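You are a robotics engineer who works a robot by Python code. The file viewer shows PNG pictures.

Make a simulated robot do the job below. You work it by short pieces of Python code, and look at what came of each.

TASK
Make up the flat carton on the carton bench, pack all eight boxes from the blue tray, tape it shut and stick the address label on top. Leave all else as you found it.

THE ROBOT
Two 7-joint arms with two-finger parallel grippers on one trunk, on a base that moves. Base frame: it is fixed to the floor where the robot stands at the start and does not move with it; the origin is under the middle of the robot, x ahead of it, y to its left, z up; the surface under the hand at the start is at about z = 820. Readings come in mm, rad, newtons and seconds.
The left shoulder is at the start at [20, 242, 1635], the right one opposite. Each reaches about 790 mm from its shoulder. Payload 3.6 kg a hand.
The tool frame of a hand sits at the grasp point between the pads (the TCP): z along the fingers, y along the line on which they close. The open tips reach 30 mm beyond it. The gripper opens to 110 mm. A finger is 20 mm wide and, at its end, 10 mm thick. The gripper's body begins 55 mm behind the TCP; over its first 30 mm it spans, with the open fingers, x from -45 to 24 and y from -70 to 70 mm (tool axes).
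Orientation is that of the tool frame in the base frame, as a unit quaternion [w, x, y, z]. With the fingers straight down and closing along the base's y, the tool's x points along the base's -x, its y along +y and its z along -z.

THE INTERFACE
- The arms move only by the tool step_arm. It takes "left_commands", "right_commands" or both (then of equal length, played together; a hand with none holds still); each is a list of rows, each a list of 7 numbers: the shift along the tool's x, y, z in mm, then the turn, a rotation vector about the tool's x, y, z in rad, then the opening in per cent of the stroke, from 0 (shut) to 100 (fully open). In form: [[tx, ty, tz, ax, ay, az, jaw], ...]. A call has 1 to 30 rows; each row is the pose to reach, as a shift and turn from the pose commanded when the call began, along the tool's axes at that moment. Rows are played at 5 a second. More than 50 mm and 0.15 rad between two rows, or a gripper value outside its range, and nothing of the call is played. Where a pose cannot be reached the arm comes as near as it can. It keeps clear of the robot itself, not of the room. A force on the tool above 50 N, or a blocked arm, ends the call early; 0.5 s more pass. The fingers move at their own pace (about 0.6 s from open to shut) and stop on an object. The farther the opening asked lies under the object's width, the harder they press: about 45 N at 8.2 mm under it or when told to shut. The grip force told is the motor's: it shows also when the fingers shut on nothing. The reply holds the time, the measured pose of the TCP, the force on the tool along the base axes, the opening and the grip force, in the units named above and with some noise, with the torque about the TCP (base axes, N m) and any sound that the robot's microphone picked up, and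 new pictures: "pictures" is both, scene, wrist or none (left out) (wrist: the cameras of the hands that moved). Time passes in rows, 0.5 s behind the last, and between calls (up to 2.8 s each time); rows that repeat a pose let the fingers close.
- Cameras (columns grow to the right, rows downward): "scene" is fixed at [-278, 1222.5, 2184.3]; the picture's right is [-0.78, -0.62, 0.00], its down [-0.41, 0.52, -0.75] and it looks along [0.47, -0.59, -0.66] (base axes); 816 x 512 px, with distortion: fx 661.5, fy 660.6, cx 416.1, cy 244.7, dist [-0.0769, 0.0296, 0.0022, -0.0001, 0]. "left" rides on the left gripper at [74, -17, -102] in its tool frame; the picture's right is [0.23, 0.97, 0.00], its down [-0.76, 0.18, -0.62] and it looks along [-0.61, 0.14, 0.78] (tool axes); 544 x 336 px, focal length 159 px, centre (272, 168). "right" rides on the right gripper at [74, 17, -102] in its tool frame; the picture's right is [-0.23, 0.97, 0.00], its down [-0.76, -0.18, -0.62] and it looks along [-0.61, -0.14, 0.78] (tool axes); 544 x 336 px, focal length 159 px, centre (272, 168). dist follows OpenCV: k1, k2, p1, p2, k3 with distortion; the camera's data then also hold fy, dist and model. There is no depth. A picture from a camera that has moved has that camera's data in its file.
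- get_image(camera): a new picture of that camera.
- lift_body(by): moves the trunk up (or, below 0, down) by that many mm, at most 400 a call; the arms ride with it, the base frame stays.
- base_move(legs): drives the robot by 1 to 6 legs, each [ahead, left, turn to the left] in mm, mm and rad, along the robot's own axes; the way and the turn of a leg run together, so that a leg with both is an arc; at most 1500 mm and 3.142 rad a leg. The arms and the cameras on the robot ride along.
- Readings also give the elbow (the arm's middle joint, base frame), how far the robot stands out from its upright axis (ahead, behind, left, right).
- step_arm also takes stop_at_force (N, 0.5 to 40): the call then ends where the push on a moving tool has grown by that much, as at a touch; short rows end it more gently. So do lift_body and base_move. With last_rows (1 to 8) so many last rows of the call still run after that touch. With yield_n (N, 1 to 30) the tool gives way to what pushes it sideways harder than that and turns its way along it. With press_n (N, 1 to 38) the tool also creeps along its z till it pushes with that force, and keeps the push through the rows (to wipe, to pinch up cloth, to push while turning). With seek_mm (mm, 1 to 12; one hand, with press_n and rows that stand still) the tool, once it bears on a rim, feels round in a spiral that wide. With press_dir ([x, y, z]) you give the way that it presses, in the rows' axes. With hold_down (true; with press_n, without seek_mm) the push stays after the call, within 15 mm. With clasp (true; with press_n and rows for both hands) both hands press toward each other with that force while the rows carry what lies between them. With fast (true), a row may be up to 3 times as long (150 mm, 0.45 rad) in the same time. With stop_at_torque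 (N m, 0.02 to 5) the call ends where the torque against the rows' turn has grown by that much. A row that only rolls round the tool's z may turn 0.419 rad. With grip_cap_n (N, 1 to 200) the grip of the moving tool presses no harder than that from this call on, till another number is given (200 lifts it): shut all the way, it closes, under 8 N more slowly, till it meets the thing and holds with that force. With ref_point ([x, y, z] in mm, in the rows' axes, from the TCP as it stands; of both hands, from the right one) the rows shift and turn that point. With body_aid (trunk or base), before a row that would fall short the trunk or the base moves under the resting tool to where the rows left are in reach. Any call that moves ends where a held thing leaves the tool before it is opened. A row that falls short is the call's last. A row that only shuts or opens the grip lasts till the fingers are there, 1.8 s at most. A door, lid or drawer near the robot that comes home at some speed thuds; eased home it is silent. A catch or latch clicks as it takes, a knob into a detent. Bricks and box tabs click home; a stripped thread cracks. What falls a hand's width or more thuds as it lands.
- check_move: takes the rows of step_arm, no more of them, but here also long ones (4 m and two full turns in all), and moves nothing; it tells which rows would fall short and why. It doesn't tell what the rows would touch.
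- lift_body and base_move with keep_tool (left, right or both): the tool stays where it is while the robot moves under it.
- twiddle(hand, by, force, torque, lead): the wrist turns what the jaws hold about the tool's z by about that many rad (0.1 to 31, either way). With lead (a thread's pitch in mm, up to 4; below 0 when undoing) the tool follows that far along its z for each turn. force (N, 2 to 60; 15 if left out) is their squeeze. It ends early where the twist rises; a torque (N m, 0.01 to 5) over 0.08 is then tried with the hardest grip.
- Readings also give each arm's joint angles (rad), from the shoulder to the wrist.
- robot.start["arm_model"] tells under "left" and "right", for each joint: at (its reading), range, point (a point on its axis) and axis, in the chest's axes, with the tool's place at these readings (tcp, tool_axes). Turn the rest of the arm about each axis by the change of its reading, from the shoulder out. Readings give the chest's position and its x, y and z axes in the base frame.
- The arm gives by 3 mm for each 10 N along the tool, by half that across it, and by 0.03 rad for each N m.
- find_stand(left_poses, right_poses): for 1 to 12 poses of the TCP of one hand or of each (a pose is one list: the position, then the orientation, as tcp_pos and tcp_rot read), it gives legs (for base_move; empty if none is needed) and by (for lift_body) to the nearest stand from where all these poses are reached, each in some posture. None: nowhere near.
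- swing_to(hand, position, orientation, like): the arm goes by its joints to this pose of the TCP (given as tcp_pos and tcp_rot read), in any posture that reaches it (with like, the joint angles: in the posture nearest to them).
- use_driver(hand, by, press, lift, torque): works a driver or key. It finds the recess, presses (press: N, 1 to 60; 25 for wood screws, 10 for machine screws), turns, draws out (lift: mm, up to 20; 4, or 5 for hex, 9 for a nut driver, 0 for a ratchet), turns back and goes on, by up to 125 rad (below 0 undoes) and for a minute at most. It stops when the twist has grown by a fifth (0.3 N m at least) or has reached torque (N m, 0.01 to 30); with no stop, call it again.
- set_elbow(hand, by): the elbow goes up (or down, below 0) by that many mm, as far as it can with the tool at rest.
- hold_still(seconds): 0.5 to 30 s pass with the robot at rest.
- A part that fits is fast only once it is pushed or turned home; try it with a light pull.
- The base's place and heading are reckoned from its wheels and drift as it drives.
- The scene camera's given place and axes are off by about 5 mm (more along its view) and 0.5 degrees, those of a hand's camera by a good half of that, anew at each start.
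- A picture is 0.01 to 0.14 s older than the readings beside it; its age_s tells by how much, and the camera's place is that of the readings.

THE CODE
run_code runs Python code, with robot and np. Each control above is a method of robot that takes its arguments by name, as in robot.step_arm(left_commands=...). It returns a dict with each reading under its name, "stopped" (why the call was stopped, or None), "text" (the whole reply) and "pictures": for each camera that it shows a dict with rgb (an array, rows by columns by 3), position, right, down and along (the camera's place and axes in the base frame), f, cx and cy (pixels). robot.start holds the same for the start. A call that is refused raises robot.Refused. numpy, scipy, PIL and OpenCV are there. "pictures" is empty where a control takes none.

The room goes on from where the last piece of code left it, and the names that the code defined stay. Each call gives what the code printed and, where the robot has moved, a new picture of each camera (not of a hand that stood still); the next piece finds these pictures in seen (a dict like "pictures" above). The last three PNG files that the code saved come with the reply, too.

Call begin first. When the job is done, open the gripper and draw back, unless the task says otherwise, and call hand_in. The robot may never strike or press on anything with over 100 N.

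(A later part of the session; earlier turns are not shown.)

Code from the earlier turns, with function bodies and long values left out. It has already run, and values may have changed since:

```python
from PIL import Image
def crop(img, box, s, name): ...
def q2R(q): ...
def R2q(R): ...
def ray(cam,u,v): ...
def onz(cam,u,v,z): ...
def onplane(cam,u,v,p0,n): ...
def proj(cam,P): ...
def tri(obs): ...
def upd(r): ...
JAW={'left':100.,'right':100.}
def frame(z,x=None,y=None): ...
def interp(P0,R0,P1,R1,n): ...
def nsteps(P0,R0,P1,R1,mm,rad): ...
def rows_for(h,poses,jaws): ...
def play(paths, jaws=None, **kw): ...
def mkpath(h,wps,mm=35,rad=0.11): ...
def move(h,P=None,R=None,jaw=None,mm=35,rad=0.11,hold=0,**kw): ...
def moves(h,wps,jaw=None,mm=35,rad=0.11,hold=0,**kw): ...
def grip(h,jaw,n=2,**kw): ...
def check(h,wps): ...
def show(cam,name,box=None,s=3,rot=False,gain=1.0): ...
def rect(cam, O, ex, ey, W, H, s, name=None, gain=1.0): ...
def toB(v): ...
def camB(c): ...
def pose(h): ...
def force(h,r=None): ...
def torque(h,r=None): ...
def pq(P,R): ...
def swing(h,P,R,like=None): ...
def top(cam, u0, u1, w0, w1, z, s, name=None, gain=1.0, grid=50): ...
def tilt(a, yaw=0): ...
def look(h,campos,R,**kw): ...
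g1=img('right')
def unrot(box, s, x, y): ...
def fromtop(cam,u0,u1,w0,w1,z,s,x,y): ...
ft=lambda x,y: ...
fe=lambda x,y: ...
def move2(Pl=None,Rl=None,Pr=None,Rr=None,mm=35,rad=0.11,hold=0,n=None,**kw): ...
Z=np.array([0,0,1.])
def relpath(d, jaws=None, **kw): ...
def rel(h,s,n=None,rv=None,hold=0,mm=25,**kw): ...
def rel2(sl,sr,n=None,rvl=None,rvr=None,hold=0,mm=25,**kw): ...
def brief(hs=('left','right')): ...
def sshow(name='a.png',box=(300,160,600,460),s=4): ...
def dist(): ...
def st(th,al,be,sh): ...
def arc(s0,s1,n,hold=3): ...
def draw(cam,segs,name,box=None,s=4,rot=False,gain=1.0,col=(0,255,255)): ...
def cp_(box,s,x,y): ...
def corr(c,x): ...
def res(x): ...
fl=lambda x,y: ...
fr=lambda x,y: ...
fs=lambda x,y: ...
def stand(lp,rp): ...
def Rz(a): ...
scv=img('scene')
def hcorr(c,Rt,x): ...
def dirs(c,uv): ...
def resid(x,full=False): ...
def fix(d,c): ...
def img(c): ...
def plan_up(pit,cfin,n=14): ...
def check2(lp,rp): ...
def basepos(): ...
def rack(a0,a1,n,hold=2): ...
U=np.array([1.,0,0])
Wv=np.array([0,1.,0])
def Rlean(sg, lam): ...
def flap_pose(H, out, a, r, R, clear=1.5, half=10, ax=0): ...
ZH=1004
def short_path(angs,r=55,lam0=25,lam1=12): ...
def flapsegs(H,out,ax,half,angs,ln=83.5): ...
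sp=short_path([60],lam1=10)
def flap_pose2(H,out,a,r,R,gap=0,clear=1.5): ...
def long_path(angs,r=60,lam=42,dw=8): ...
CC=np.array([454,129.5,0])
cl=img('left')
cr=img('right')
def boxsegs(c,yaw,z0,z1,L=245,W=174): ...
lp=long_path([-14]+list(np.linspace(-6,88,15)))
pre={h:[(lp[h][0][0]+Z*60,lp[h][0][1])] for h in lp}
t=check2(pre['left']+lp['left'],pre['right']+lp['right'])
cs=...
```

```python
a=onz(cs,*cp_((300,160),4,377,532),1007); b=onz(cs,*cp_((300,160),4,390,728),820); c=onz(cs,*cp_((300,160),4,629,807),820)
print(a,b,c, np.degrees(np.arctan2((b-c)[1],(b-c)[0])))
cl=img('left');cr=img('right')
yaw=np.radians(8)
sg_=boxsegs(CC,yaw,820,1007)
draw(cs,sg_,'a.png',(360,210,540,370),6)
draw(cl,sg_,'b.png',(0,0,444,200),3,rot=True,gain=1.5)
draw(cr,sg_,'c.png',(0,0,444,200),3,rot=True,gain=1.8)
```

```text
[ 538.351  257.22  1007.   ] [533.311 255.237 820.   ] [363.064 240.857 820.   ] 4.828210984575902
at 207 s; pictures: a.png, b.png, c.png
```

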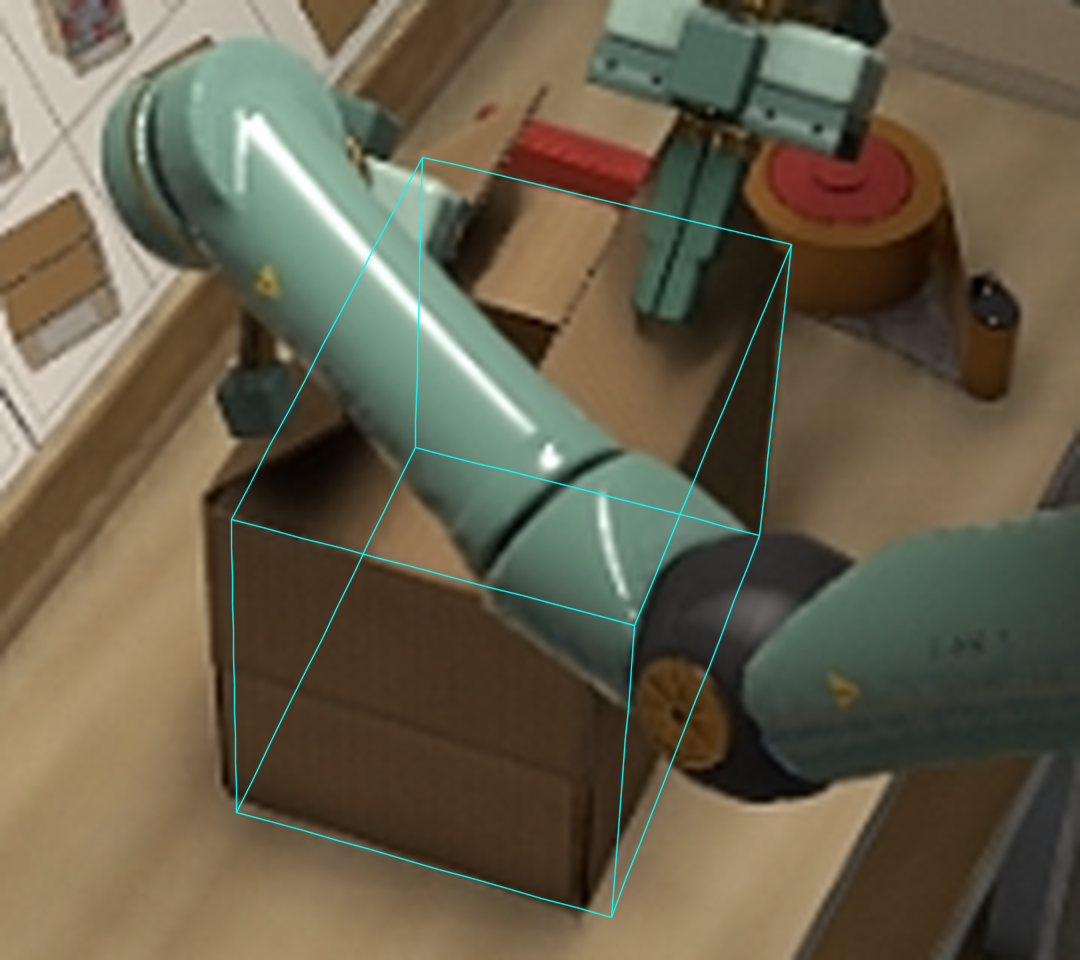

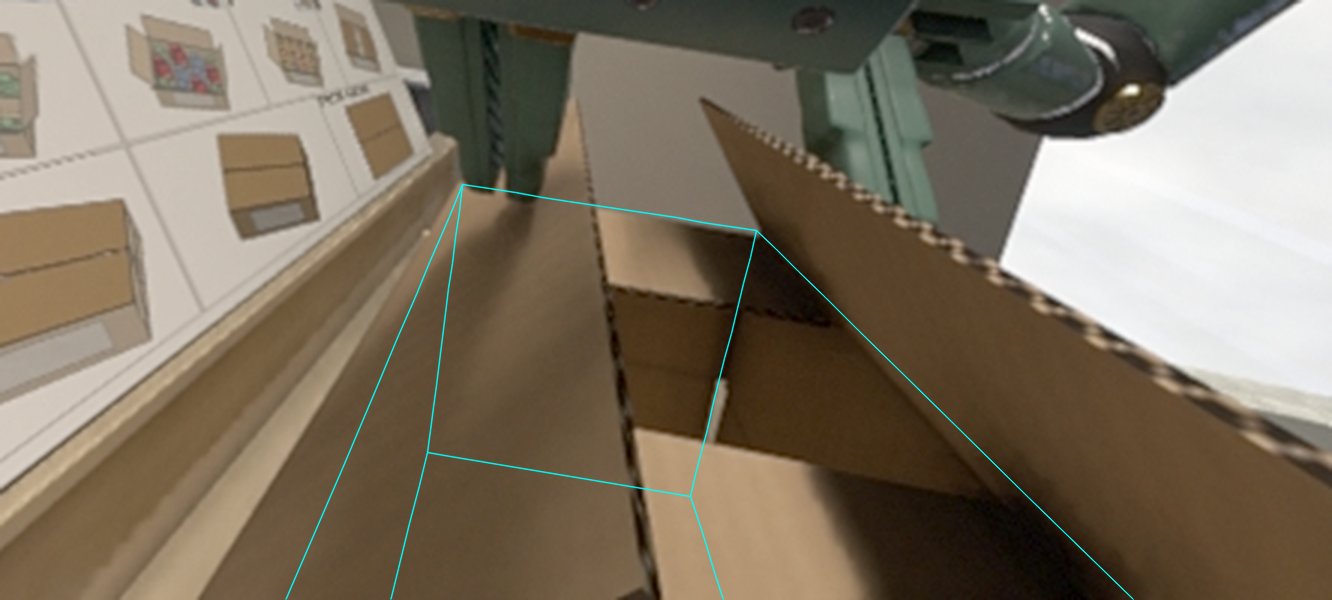

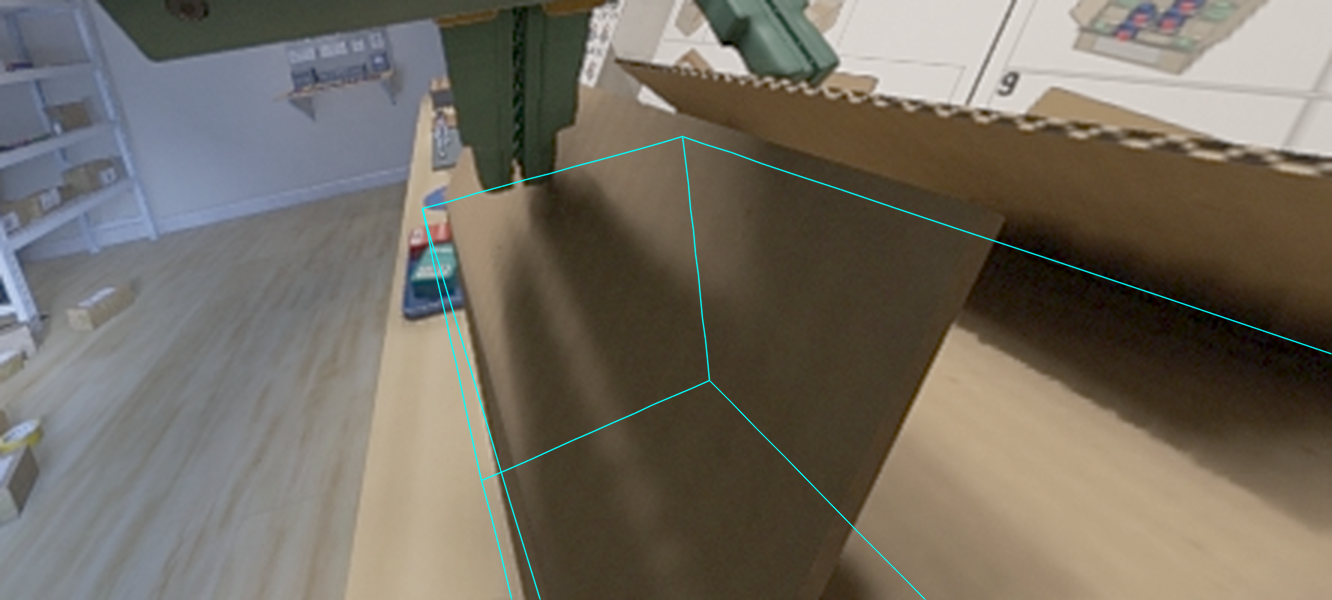

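```python
def long_path(angs,r=60,lam=42,dw=8,yaw=0):
    out={}; Ry=Rz(yaw)
    for h,sg in (('left',1),('right',-1)):
        H=CC+Ry@U*sg*86+Z*(ZH+3.5)+Ry@Wv*sg*dw; R=Ry@Rlean(sg,np.radians(lam))
        out[h]=[(flap_pose2(H,Ry@U*sg,np.radians(a),r,R,gap=2),R) for a in angs]
    return out
CC=np.array([457,129,0])
lp=long_path(np.linspace(46,86,8),dw=2,lam=44,yaw=np.radians(5))
print(check2(lp['left'],lp['right']))
play({h:lp[h][:4] for h in lp}); brief(); cs=sshow('a.png')
play({h:lp[h][4:]+lp[h][-1:]*2 for h in lp}); brief(); cs=sshow('b.png')
```

```text
every row is in reach
left [ 492.   156.3 1068.9] z [ 0.05 -0.7  -0.72] x [-0.07  0.71 -0.7 ] F [3.1 0.6 3. ] T [-0.02 -0.02  0.  ] gap 2.5 gf 0.1 elb [ 218.  394. 1157.]
right [ 421.5  102.1 1069.2] z [-0.05  0.7  -0.72] x [ 0.07 -0.71 -0.7 ] F [-2.6 -0.2  3.7] T [-0.01  0.07  0.06] gap 1.6 gf 0.0 elb [ 168. -120. 1127.]
left [ 480.9  153.5 1041.2] z [ 0.06 -0.7  -0.72] x [-0.06  0.71 -0.7 ] F [5.9 0.1 3.2] T [-0.08 -0.13  0.1 ] gap 2.1 gf 0.1 elb [ 203.  394. 1143.]
right [ 432.6  103.5 1044.3] z [-0.06  0.7  -0.71] x [ 0.06 -0.71 -0.7 ] F [-5.3 -0.9  8.8] T [0.06 0.09 0.08] gap 1.6 gf 0.0 elb [ 174. -109. 1125.]
at 210 s; pictures: scene, right, left, a.png, b.png
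```

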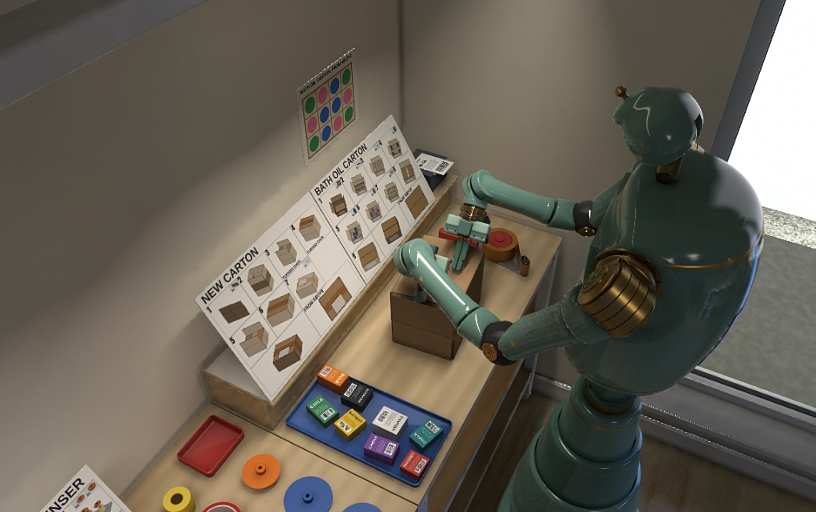

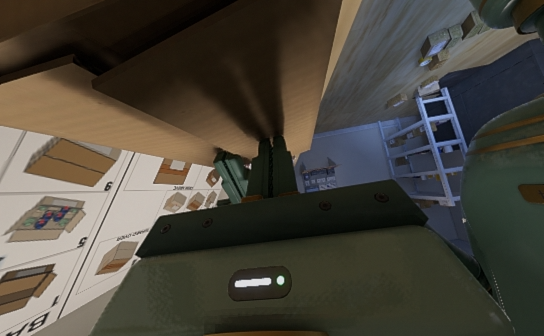

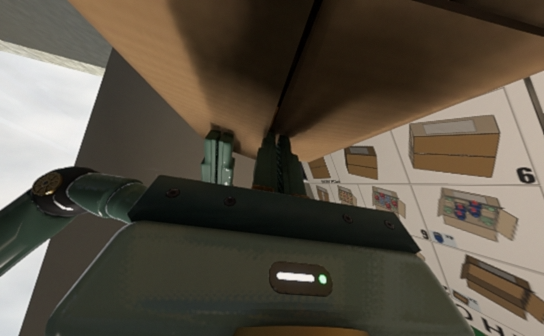

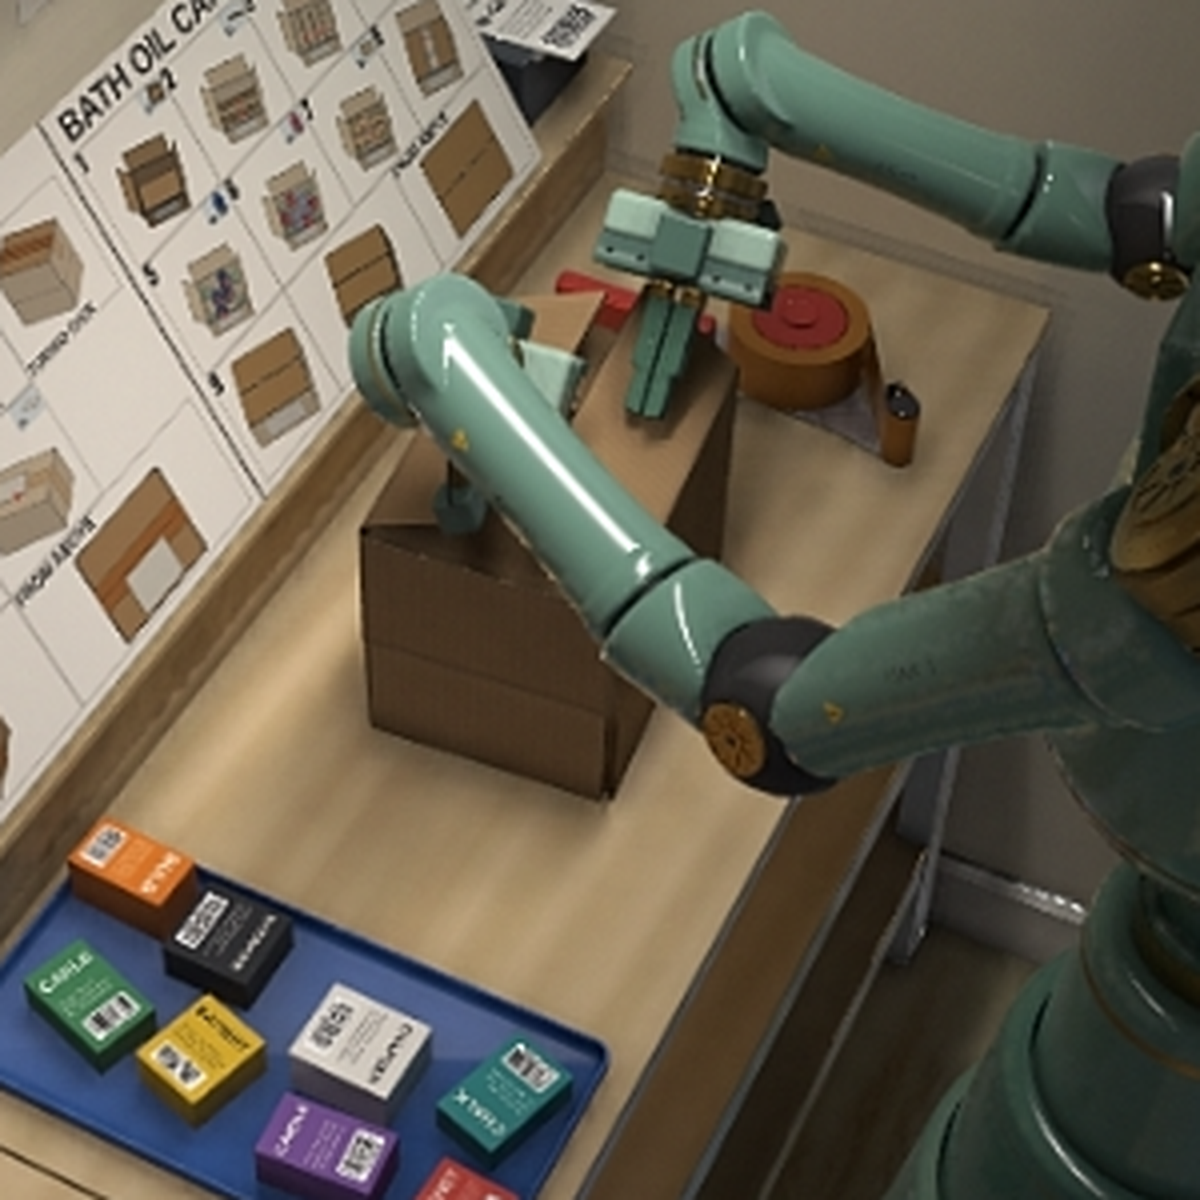

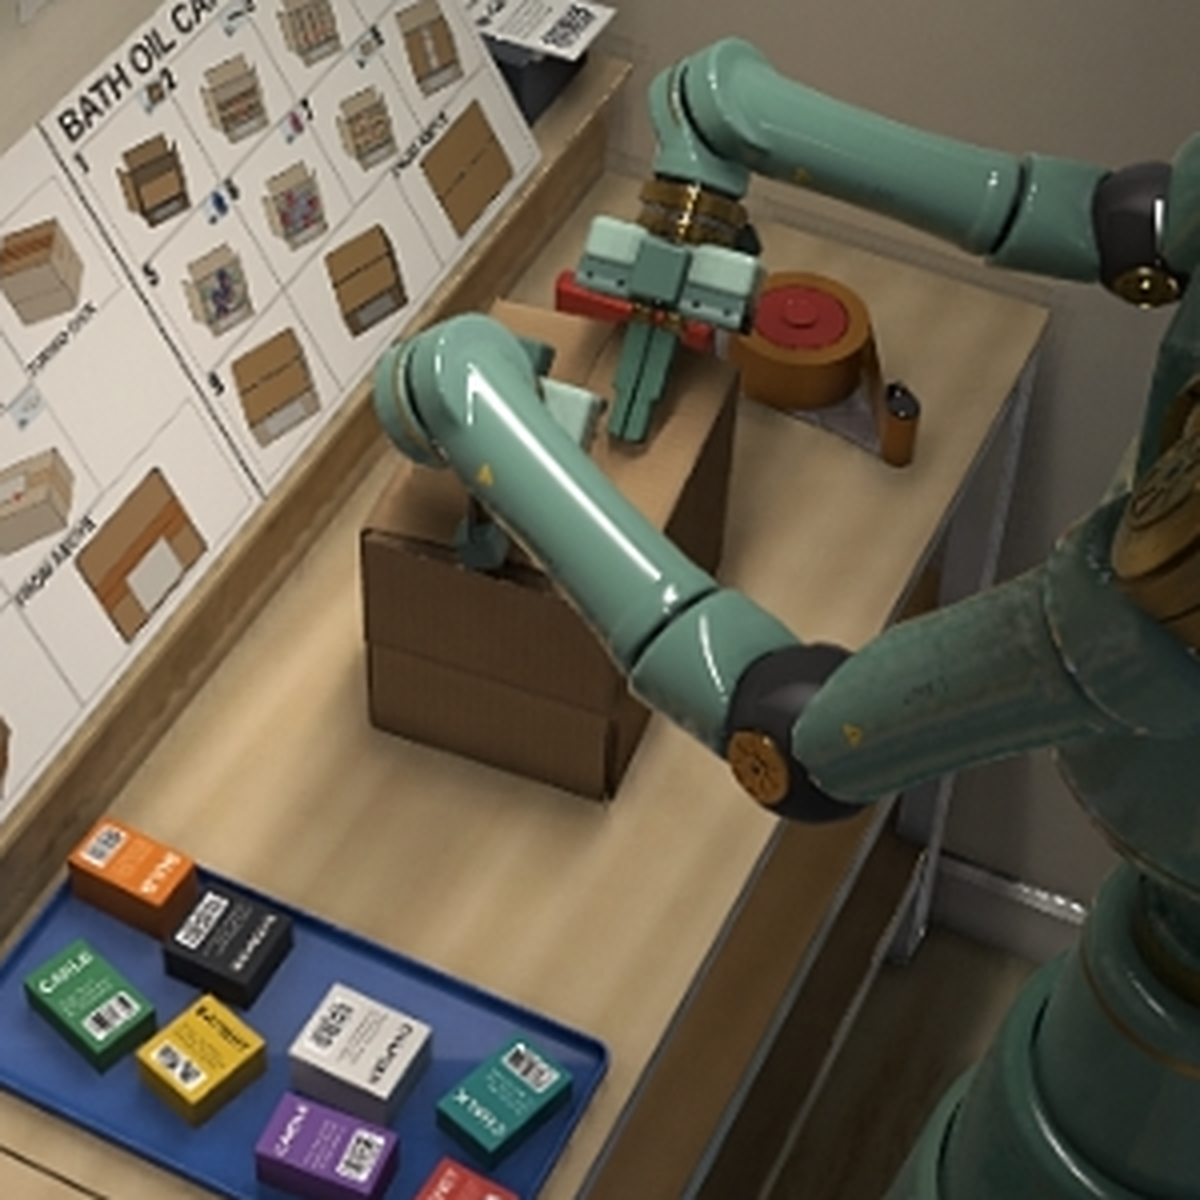

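```python
rel2([6,0,25],[-6,0,25],n=5)
rel2([10,20,50],[-10,-20,50],n=5)
move2([465,300,1170],Rlean(1,0.15),[465,-30,1170],Rlean(-1,0.15),hold=1); brief()
cl=img('left');cr=img('right'); cs=sshow('c.png',(360,210,540,370),6)
show(cl,'a.png',(100,0,444,200),4,rot=True,gain=1.3);show(cr,'b.png',(100,0,444,200),4,rot=True,gain=1.3)
```

```text
left [ 464.7  301.5 1170.1] z [-0.   -0.15 -0.99] x [ 0.    0.99 -0.15] F [ 0.7 -0.3 -0.2] T [-0.01  0.01 -0.02] gap 2.8 gf 0.1 elb [ 273.  512. 1246.]
right [ 464.8  -29.7 1169. ] z [ 0.    0.15 -0.99] x [-0.   -0.99 -0.15] F [-0.1  0.3  0. ] T [ 0.03 -0.03 -0.01] gap 2.1 gf 0.0 elb [ 247. -214. 1251.]
at 215 s; pictures: scene, right, left, c.png, a.png, b.png
```

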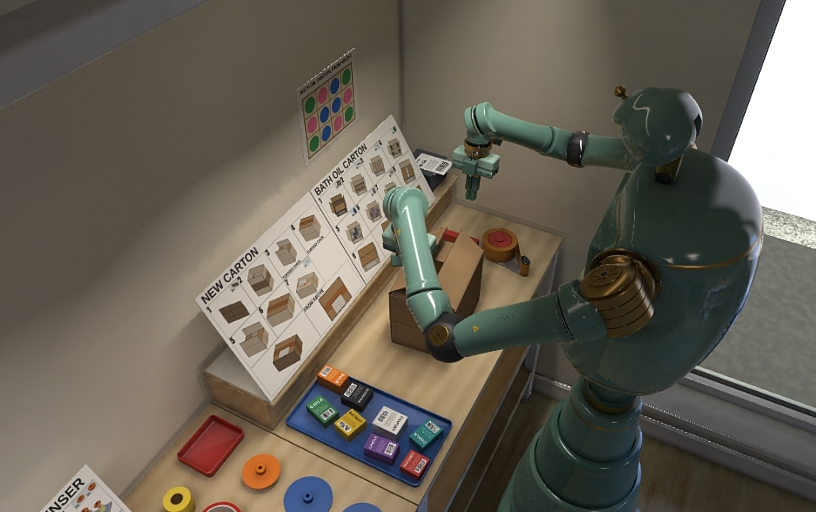

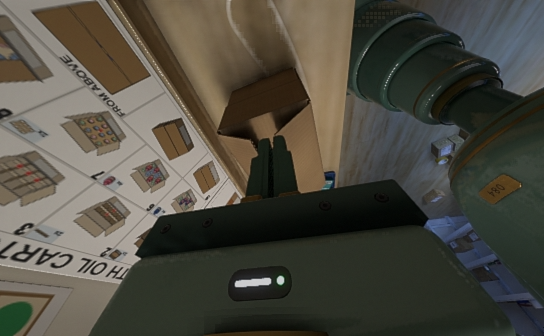

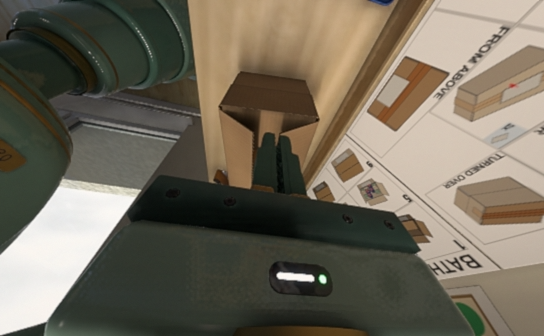

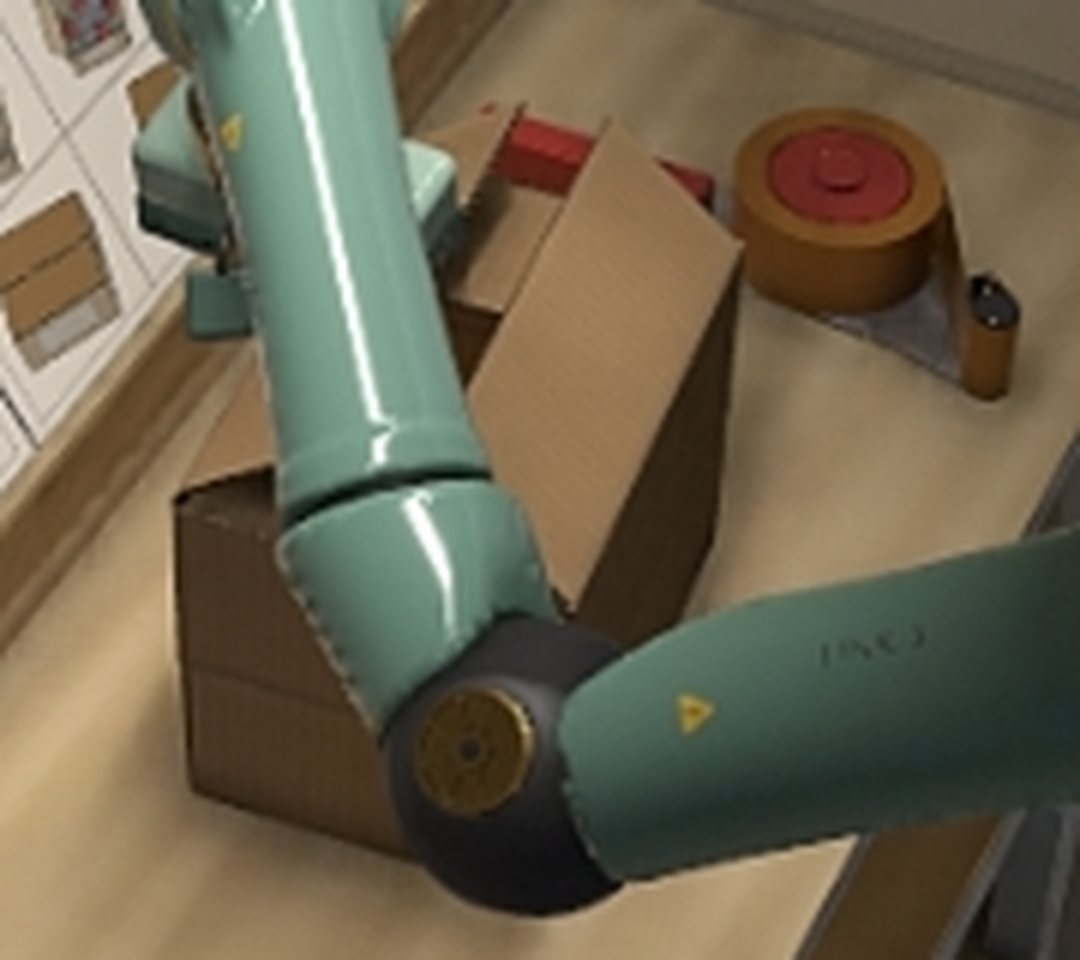

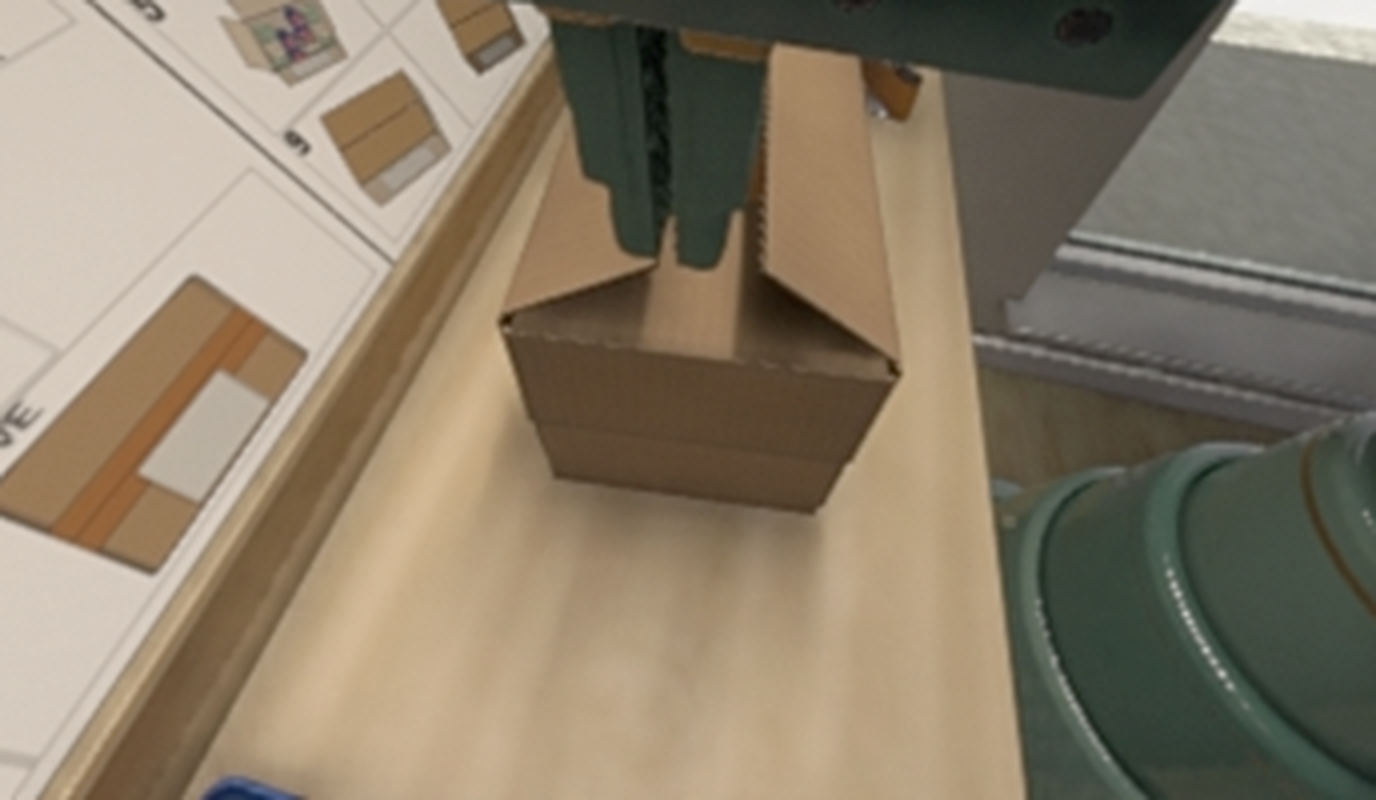

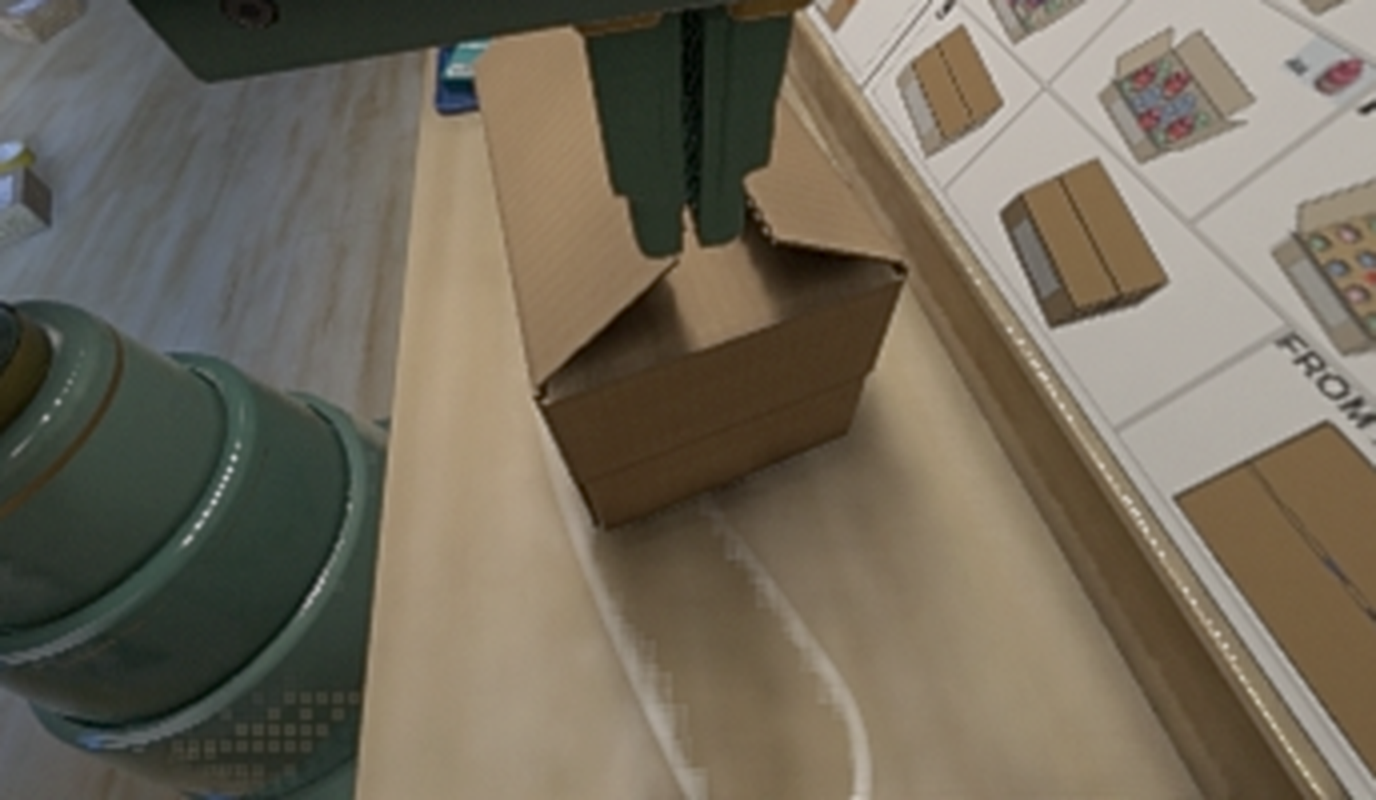

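```python
R0=Rlean(-1,0)
move('right',[370,-105,1050],R0)
look('right',[345,-188,975],R0); brief('right')
g3=img('right'); 
top(g3,290,400,-210,-120,878,10,'a.png',gain=1.4,grid=10)
look('right',[300,-215,975],R0); brief('right')
g4=img('right'); show(g4,'b.png',(130,0,330,140),7,rot=True,gain=1.5)
show(g3,'c.png',(130,0,330,140),7,rot=True,gain=1.5)
```

```text
right [ 361.6 -115.8  875.1] z [ 0. -0. -1.] x [-0. -1.  0.] F [ 0.7  0.9 -0.1] T [ 0.03  0.   -0.02] gap 2.1 gf 0.2 elb [  95. -215. 1129.]
right [ 316.3 -141.9  873. ] z [-0.01  0.   -1.  ] x [-0. -1. -0.] F [-0.6  0.3 -0.7] T [ 0.    0.   -0.02] gap 2.1 gf 0.0 elb [  58. -244. 1140.]
at 220 s; pictures: scene, right, a.png, b.png, c.png
```

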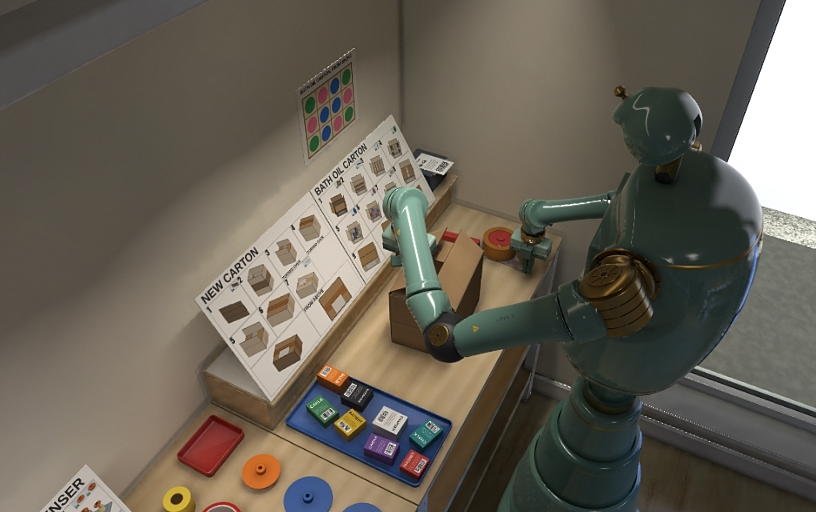

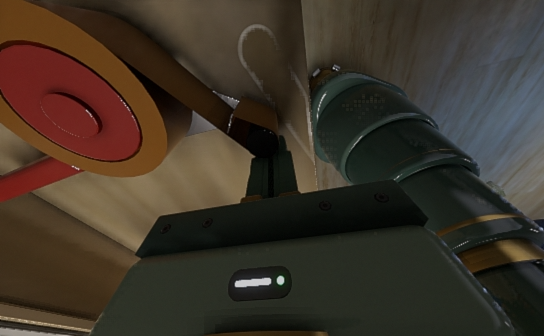

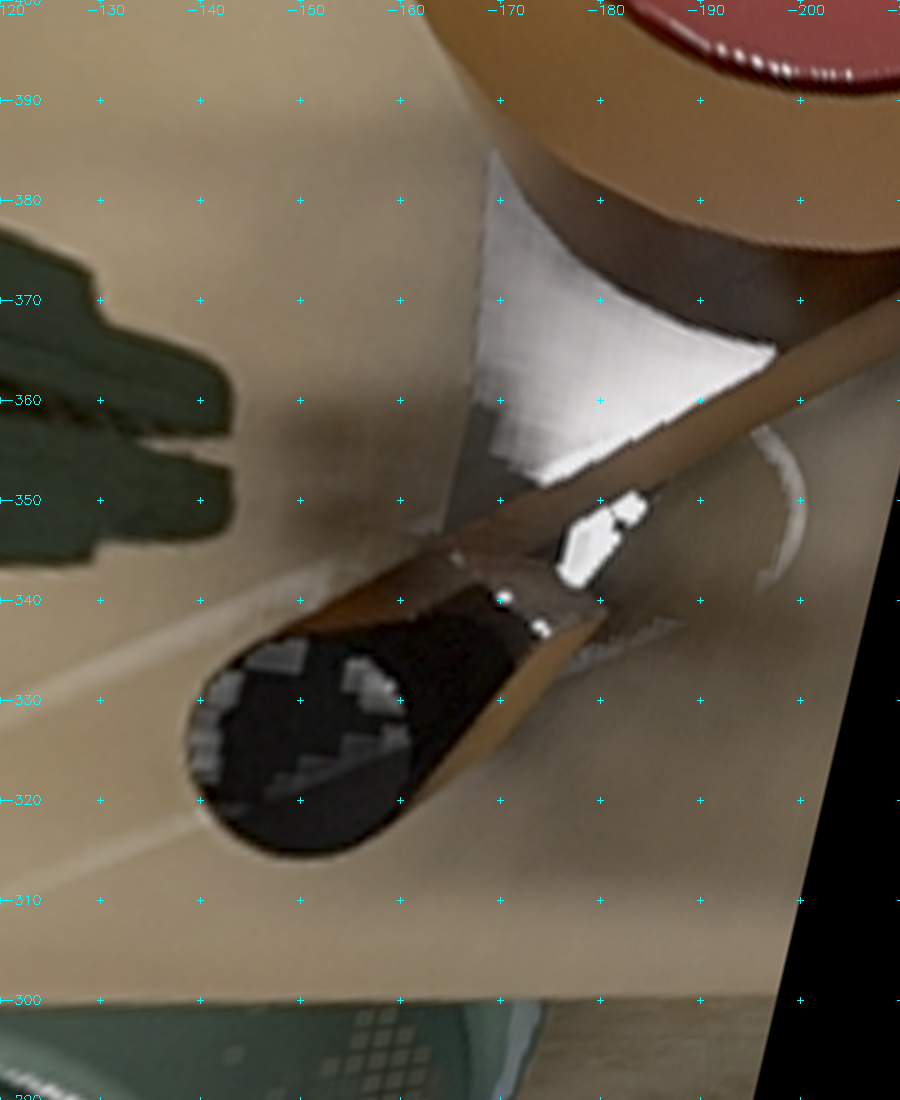

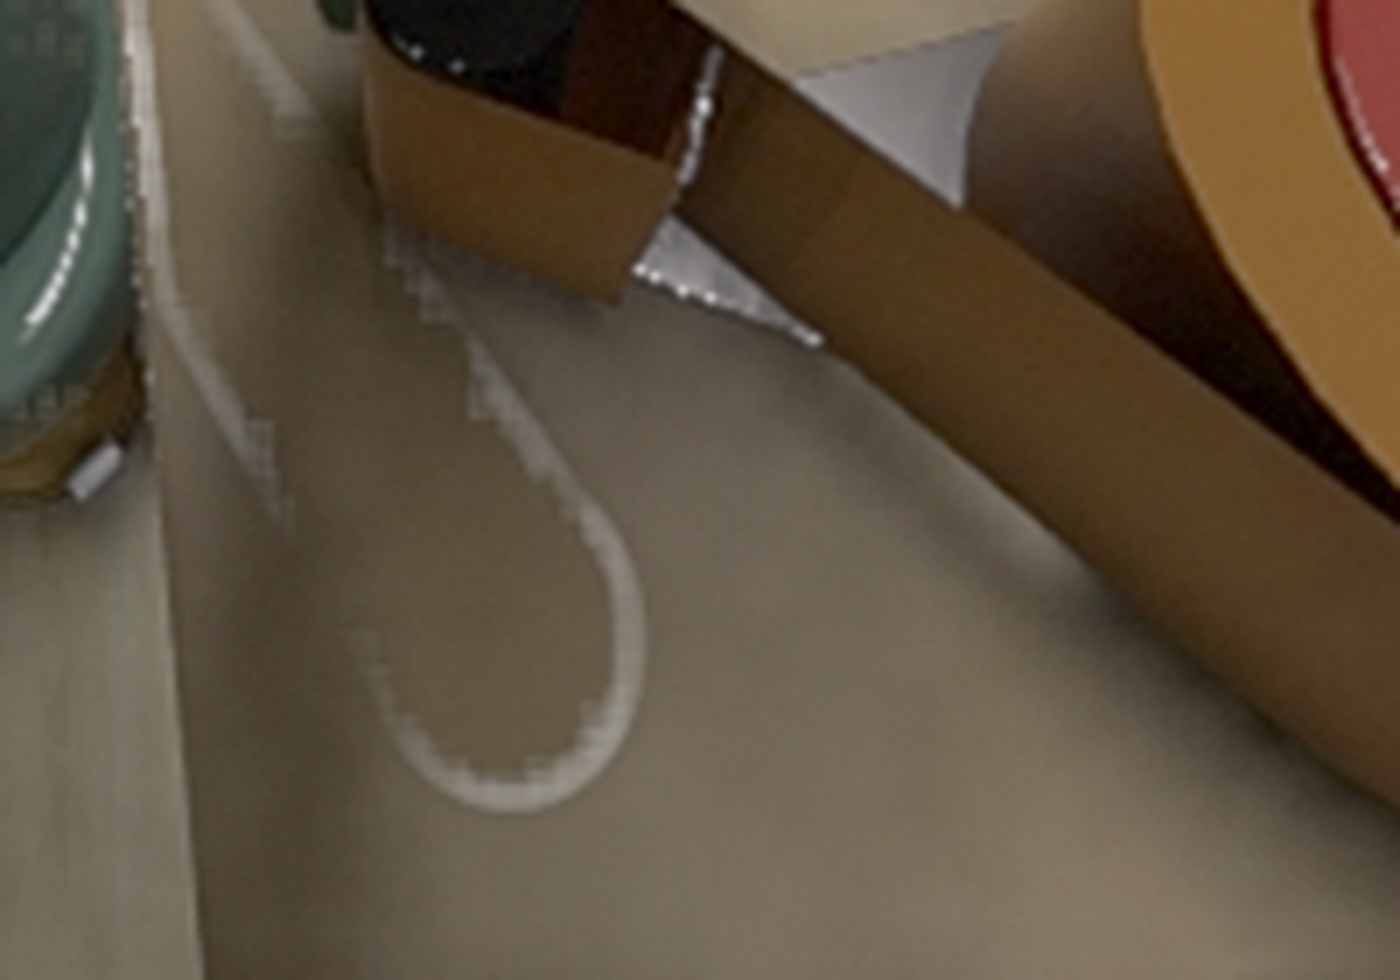

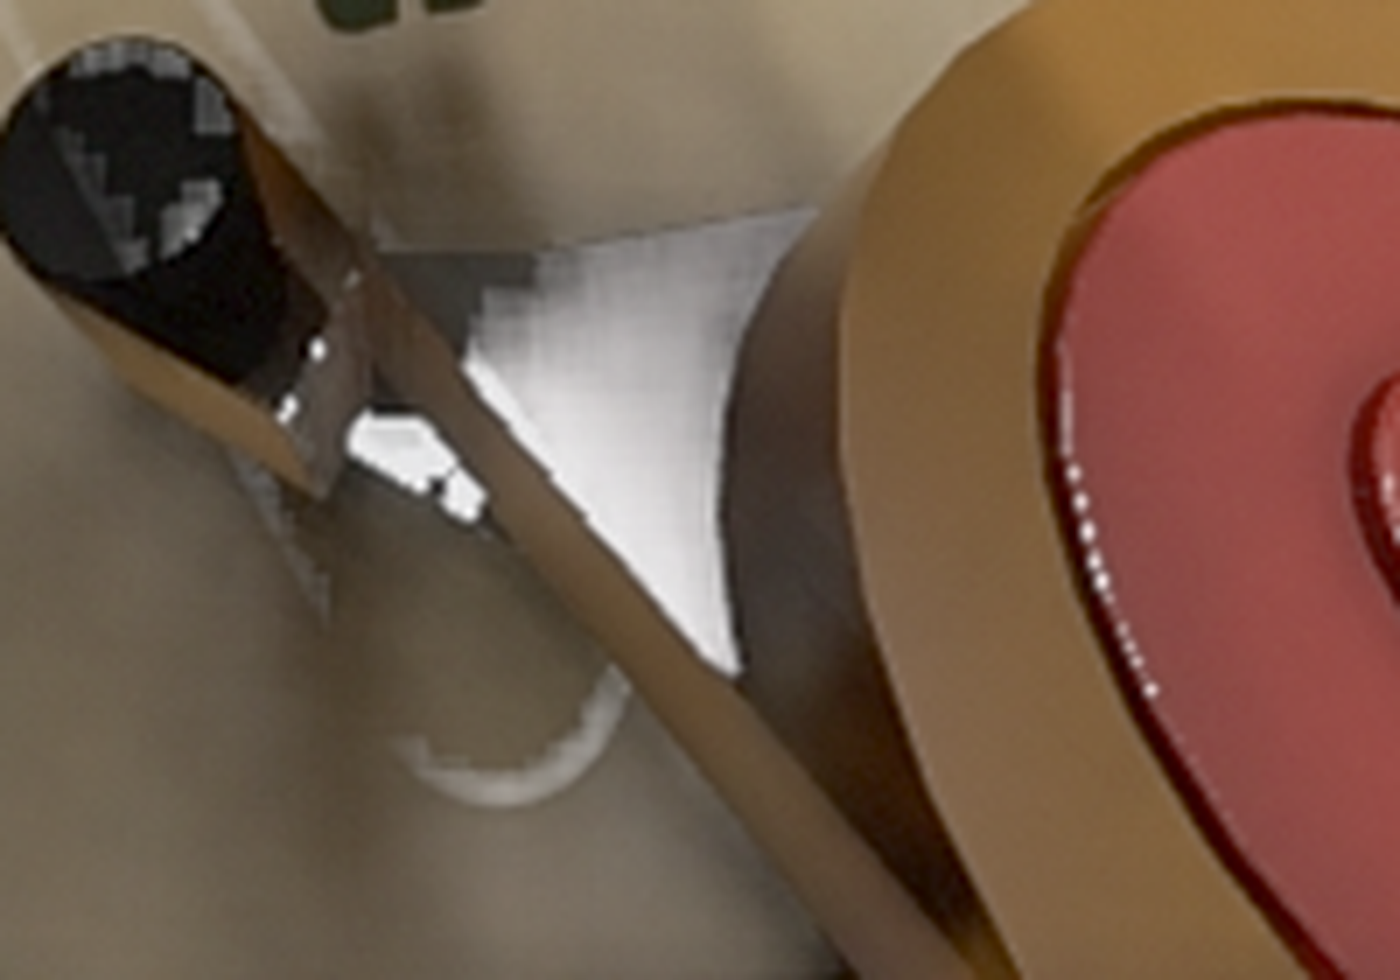

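```python
move('right',[305,-110,875],mm=15)
move('right',[330,-100,1010])
look('right',[470,-215,1130],R0)
g5=img('right'); cs=img('scene')
a=top(g5,290,660,-290,-110,878,3,gain=1.3)
b=top(fix(g1,'right'),290,660,-290,-110,878,3,gain=1.3)
Image.fromarray(np.hstack([a,b])).save('a.png')
A_=np.array(Image.fromarray(cs['rgb']).crop((425,205,545,290)).resize((720,510),Image.LANCZOS)); B_=np.array(Image.fromarray(scv['rgb']).crop((425,205,545,290)).resize((720,510),Image.LANCZOS))
Image.fromarray(np.hstack([A_,B_])).save('b.png')
```

```text
at 224 s; pictures: scene, right, a.png, b.png
```

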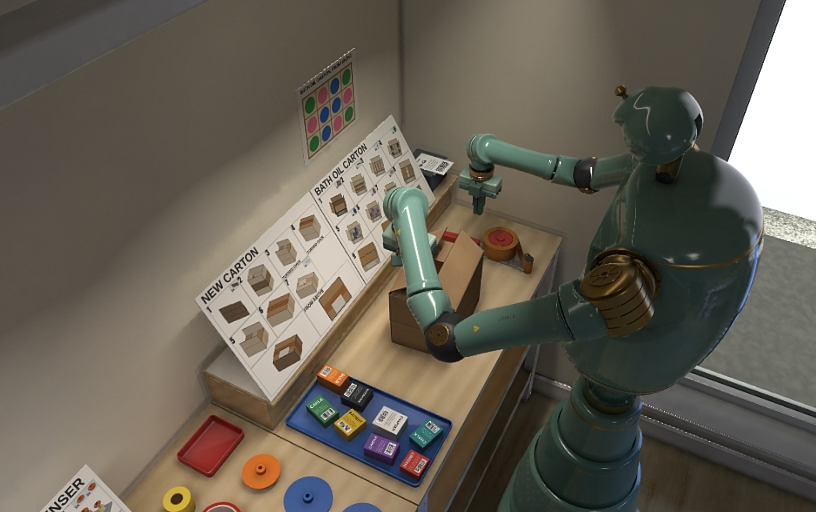

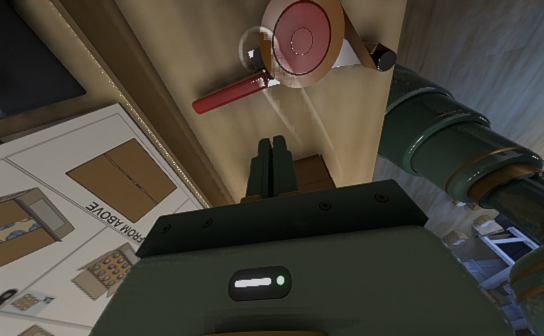

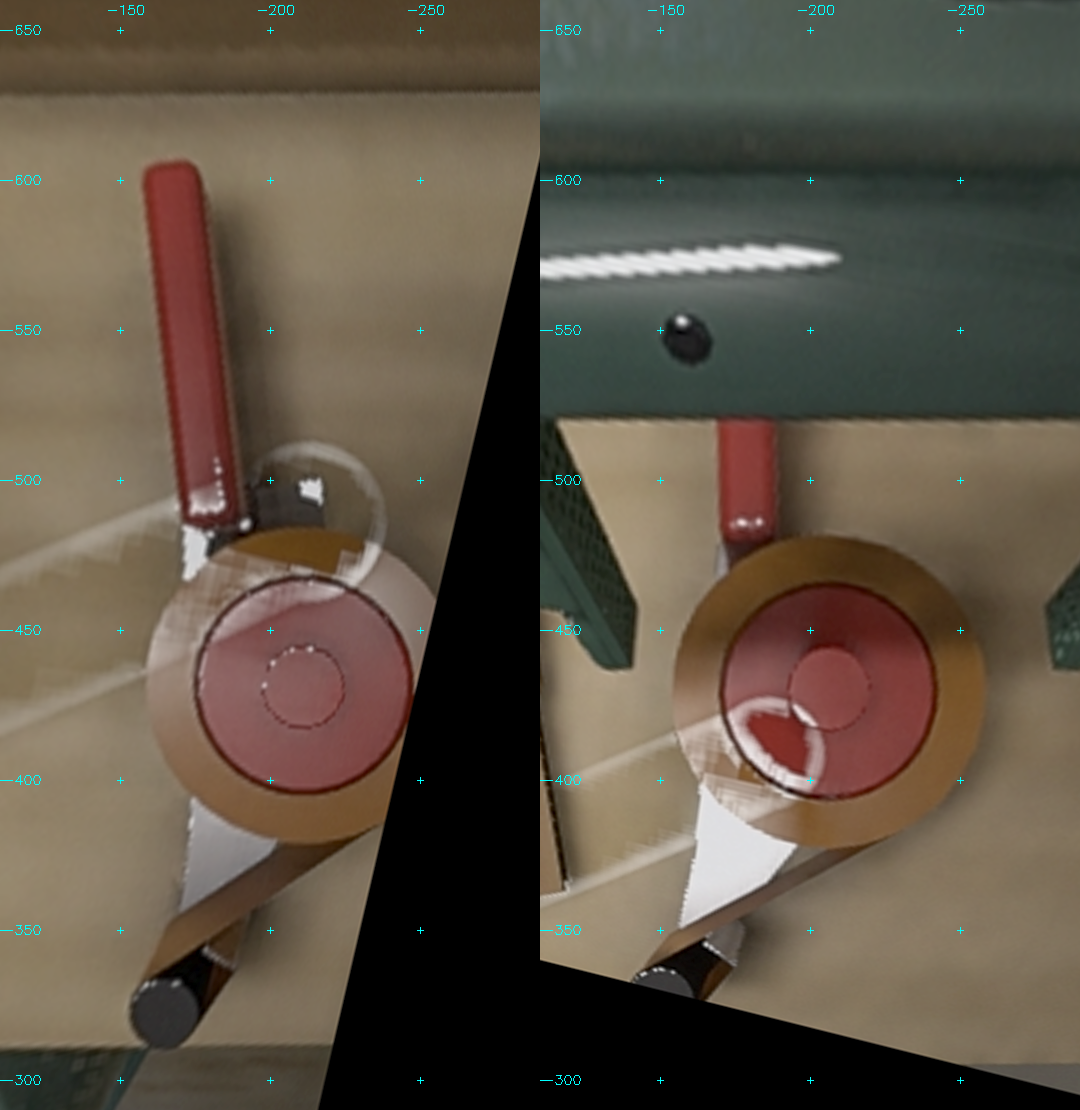

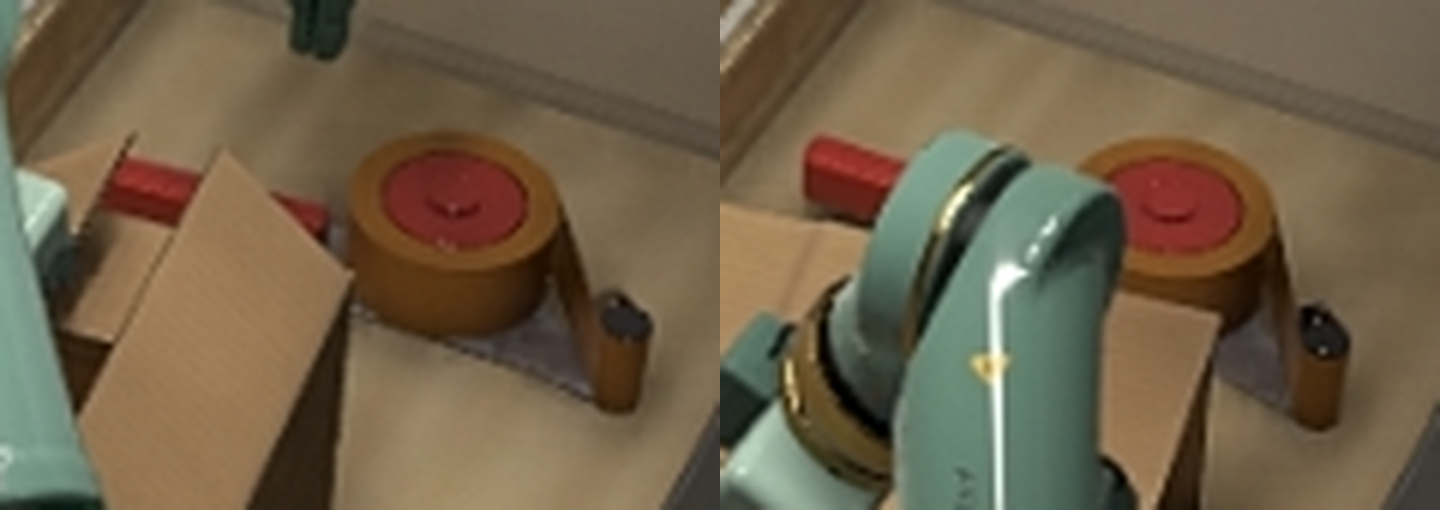

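```python
GUN0=dict(roller=np.array([325.5,-150]),roll=np.array([430,-207]),handle_w=-179)
f4l=lambda x,y:(cl,*unrot((100,0,444,200),4,x,y)); f4r=lambda x,y:(cr,*unrot((100,0,444,200),4,x,y))
cs_=[onz(*f4l(503,322),1007),onz(*f4l(899,372),1007),onz(*f4r(538,400),1007),onz(*f4r(906,268),1007)]
print(np.array(cs_)); print([onz(*f4l(556,477),821),onz(*f4l(816,513),821),onz(*f4r(602,528),821),onz(*f4r(846,432),821)])
def cartonfit(cs_):
    c=np.mean(cs_,0); tv=(cs_[0]+cs_[1]-cs_[2]-cs_[3])/2; bv=(cs_[0]+cs_[3]-cs_[1]-cs_[2])/2
    print('centre',c,'L',np.linalg.norm(tv).round(1),'W',np.linalg.norm(bv).round(1),'yaw t',np.degrees(np.arctan2(-tv[0],tv[1])).round(1),'yaw b',np.degrees(np.arctan2(bv[1],bv[0])).round(1))
    return c,np.arctan2(-tv[0],tv[1])
CC,YAW=cartonfit(cs_)
# gun-in-hand: tool z = b, tool x = -h (camera toward nose)
GH=dict(h=185.,s=29.,a=0.)
def gunpose(c,yaw,t,z,al,b=0):
    tv=Rz(yaw)@Wv; bv=Rz(yaw)@U; al=np.radians(al)
    hv=tv*np.cos(al)+Z*np.sin(al); sv=-tv*np.sin(al)+Z*np.cos(al)
    R=frame(bv,x=-hv)
    return np.array([c[0],c[1],0])+tv*t+Z*z+bv*(b+GH['a'])+hv*GH['h']+sv*GH['s'],R
for c,yaw in ((CC,YAW),([420,130],0.1),([420,130],0.25)):
    rp=[gunpose(c,yaw,*a) for a in [(-150,950,115),(-133,1010,115),(-60,1021,90),(-60,1021,25),(122,1021,25),(133,945,25),(133,945,60)]]
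    tv=Rz(yaw)@Wv; bv=Rz(yaw)@U; c3=np.array([c[0],c[1],0])
    R1=frame(-Z,x=tv); R2=frame(-Z*np.cos(.3)-bv*np.sin(.3),x=bv)
    lp_=[(c3+tv*90+Z*1040,R1),(c3+tv*30+bv*72+Z*1040,R2),(c3+tv*30+bv*72+Z*1230,R2)]
    print(c,yaw,stand(lp_,rp))
```

```text
[[ 548.496  263.66  1007.   ]
 [ 379.16   244.945 1007.   ]
 [ 405.292    3.065 1007.   ]
 [ 575.84    23.302 1007.   ]]
[array([544.368, 264.37 , 821.   ]), array([381.461, 246.032, 821.   ]), array([407.547,   5.365, 821.   ]), array([572.501,  22.171, 821.   ])]
centre [ 477.197  133.743 1007.   ] L 242.6 W 171.1 yaw t 6.3 yaw b 6.5
[ 477.197  133.743 1007.   ] 0.11044210518707266 legs: None
by: None
[420, 130] 0.1 legs: None
by: None
[420, 130] 0.25 legs: None
by: None
at 224 s; pictures: scene
```

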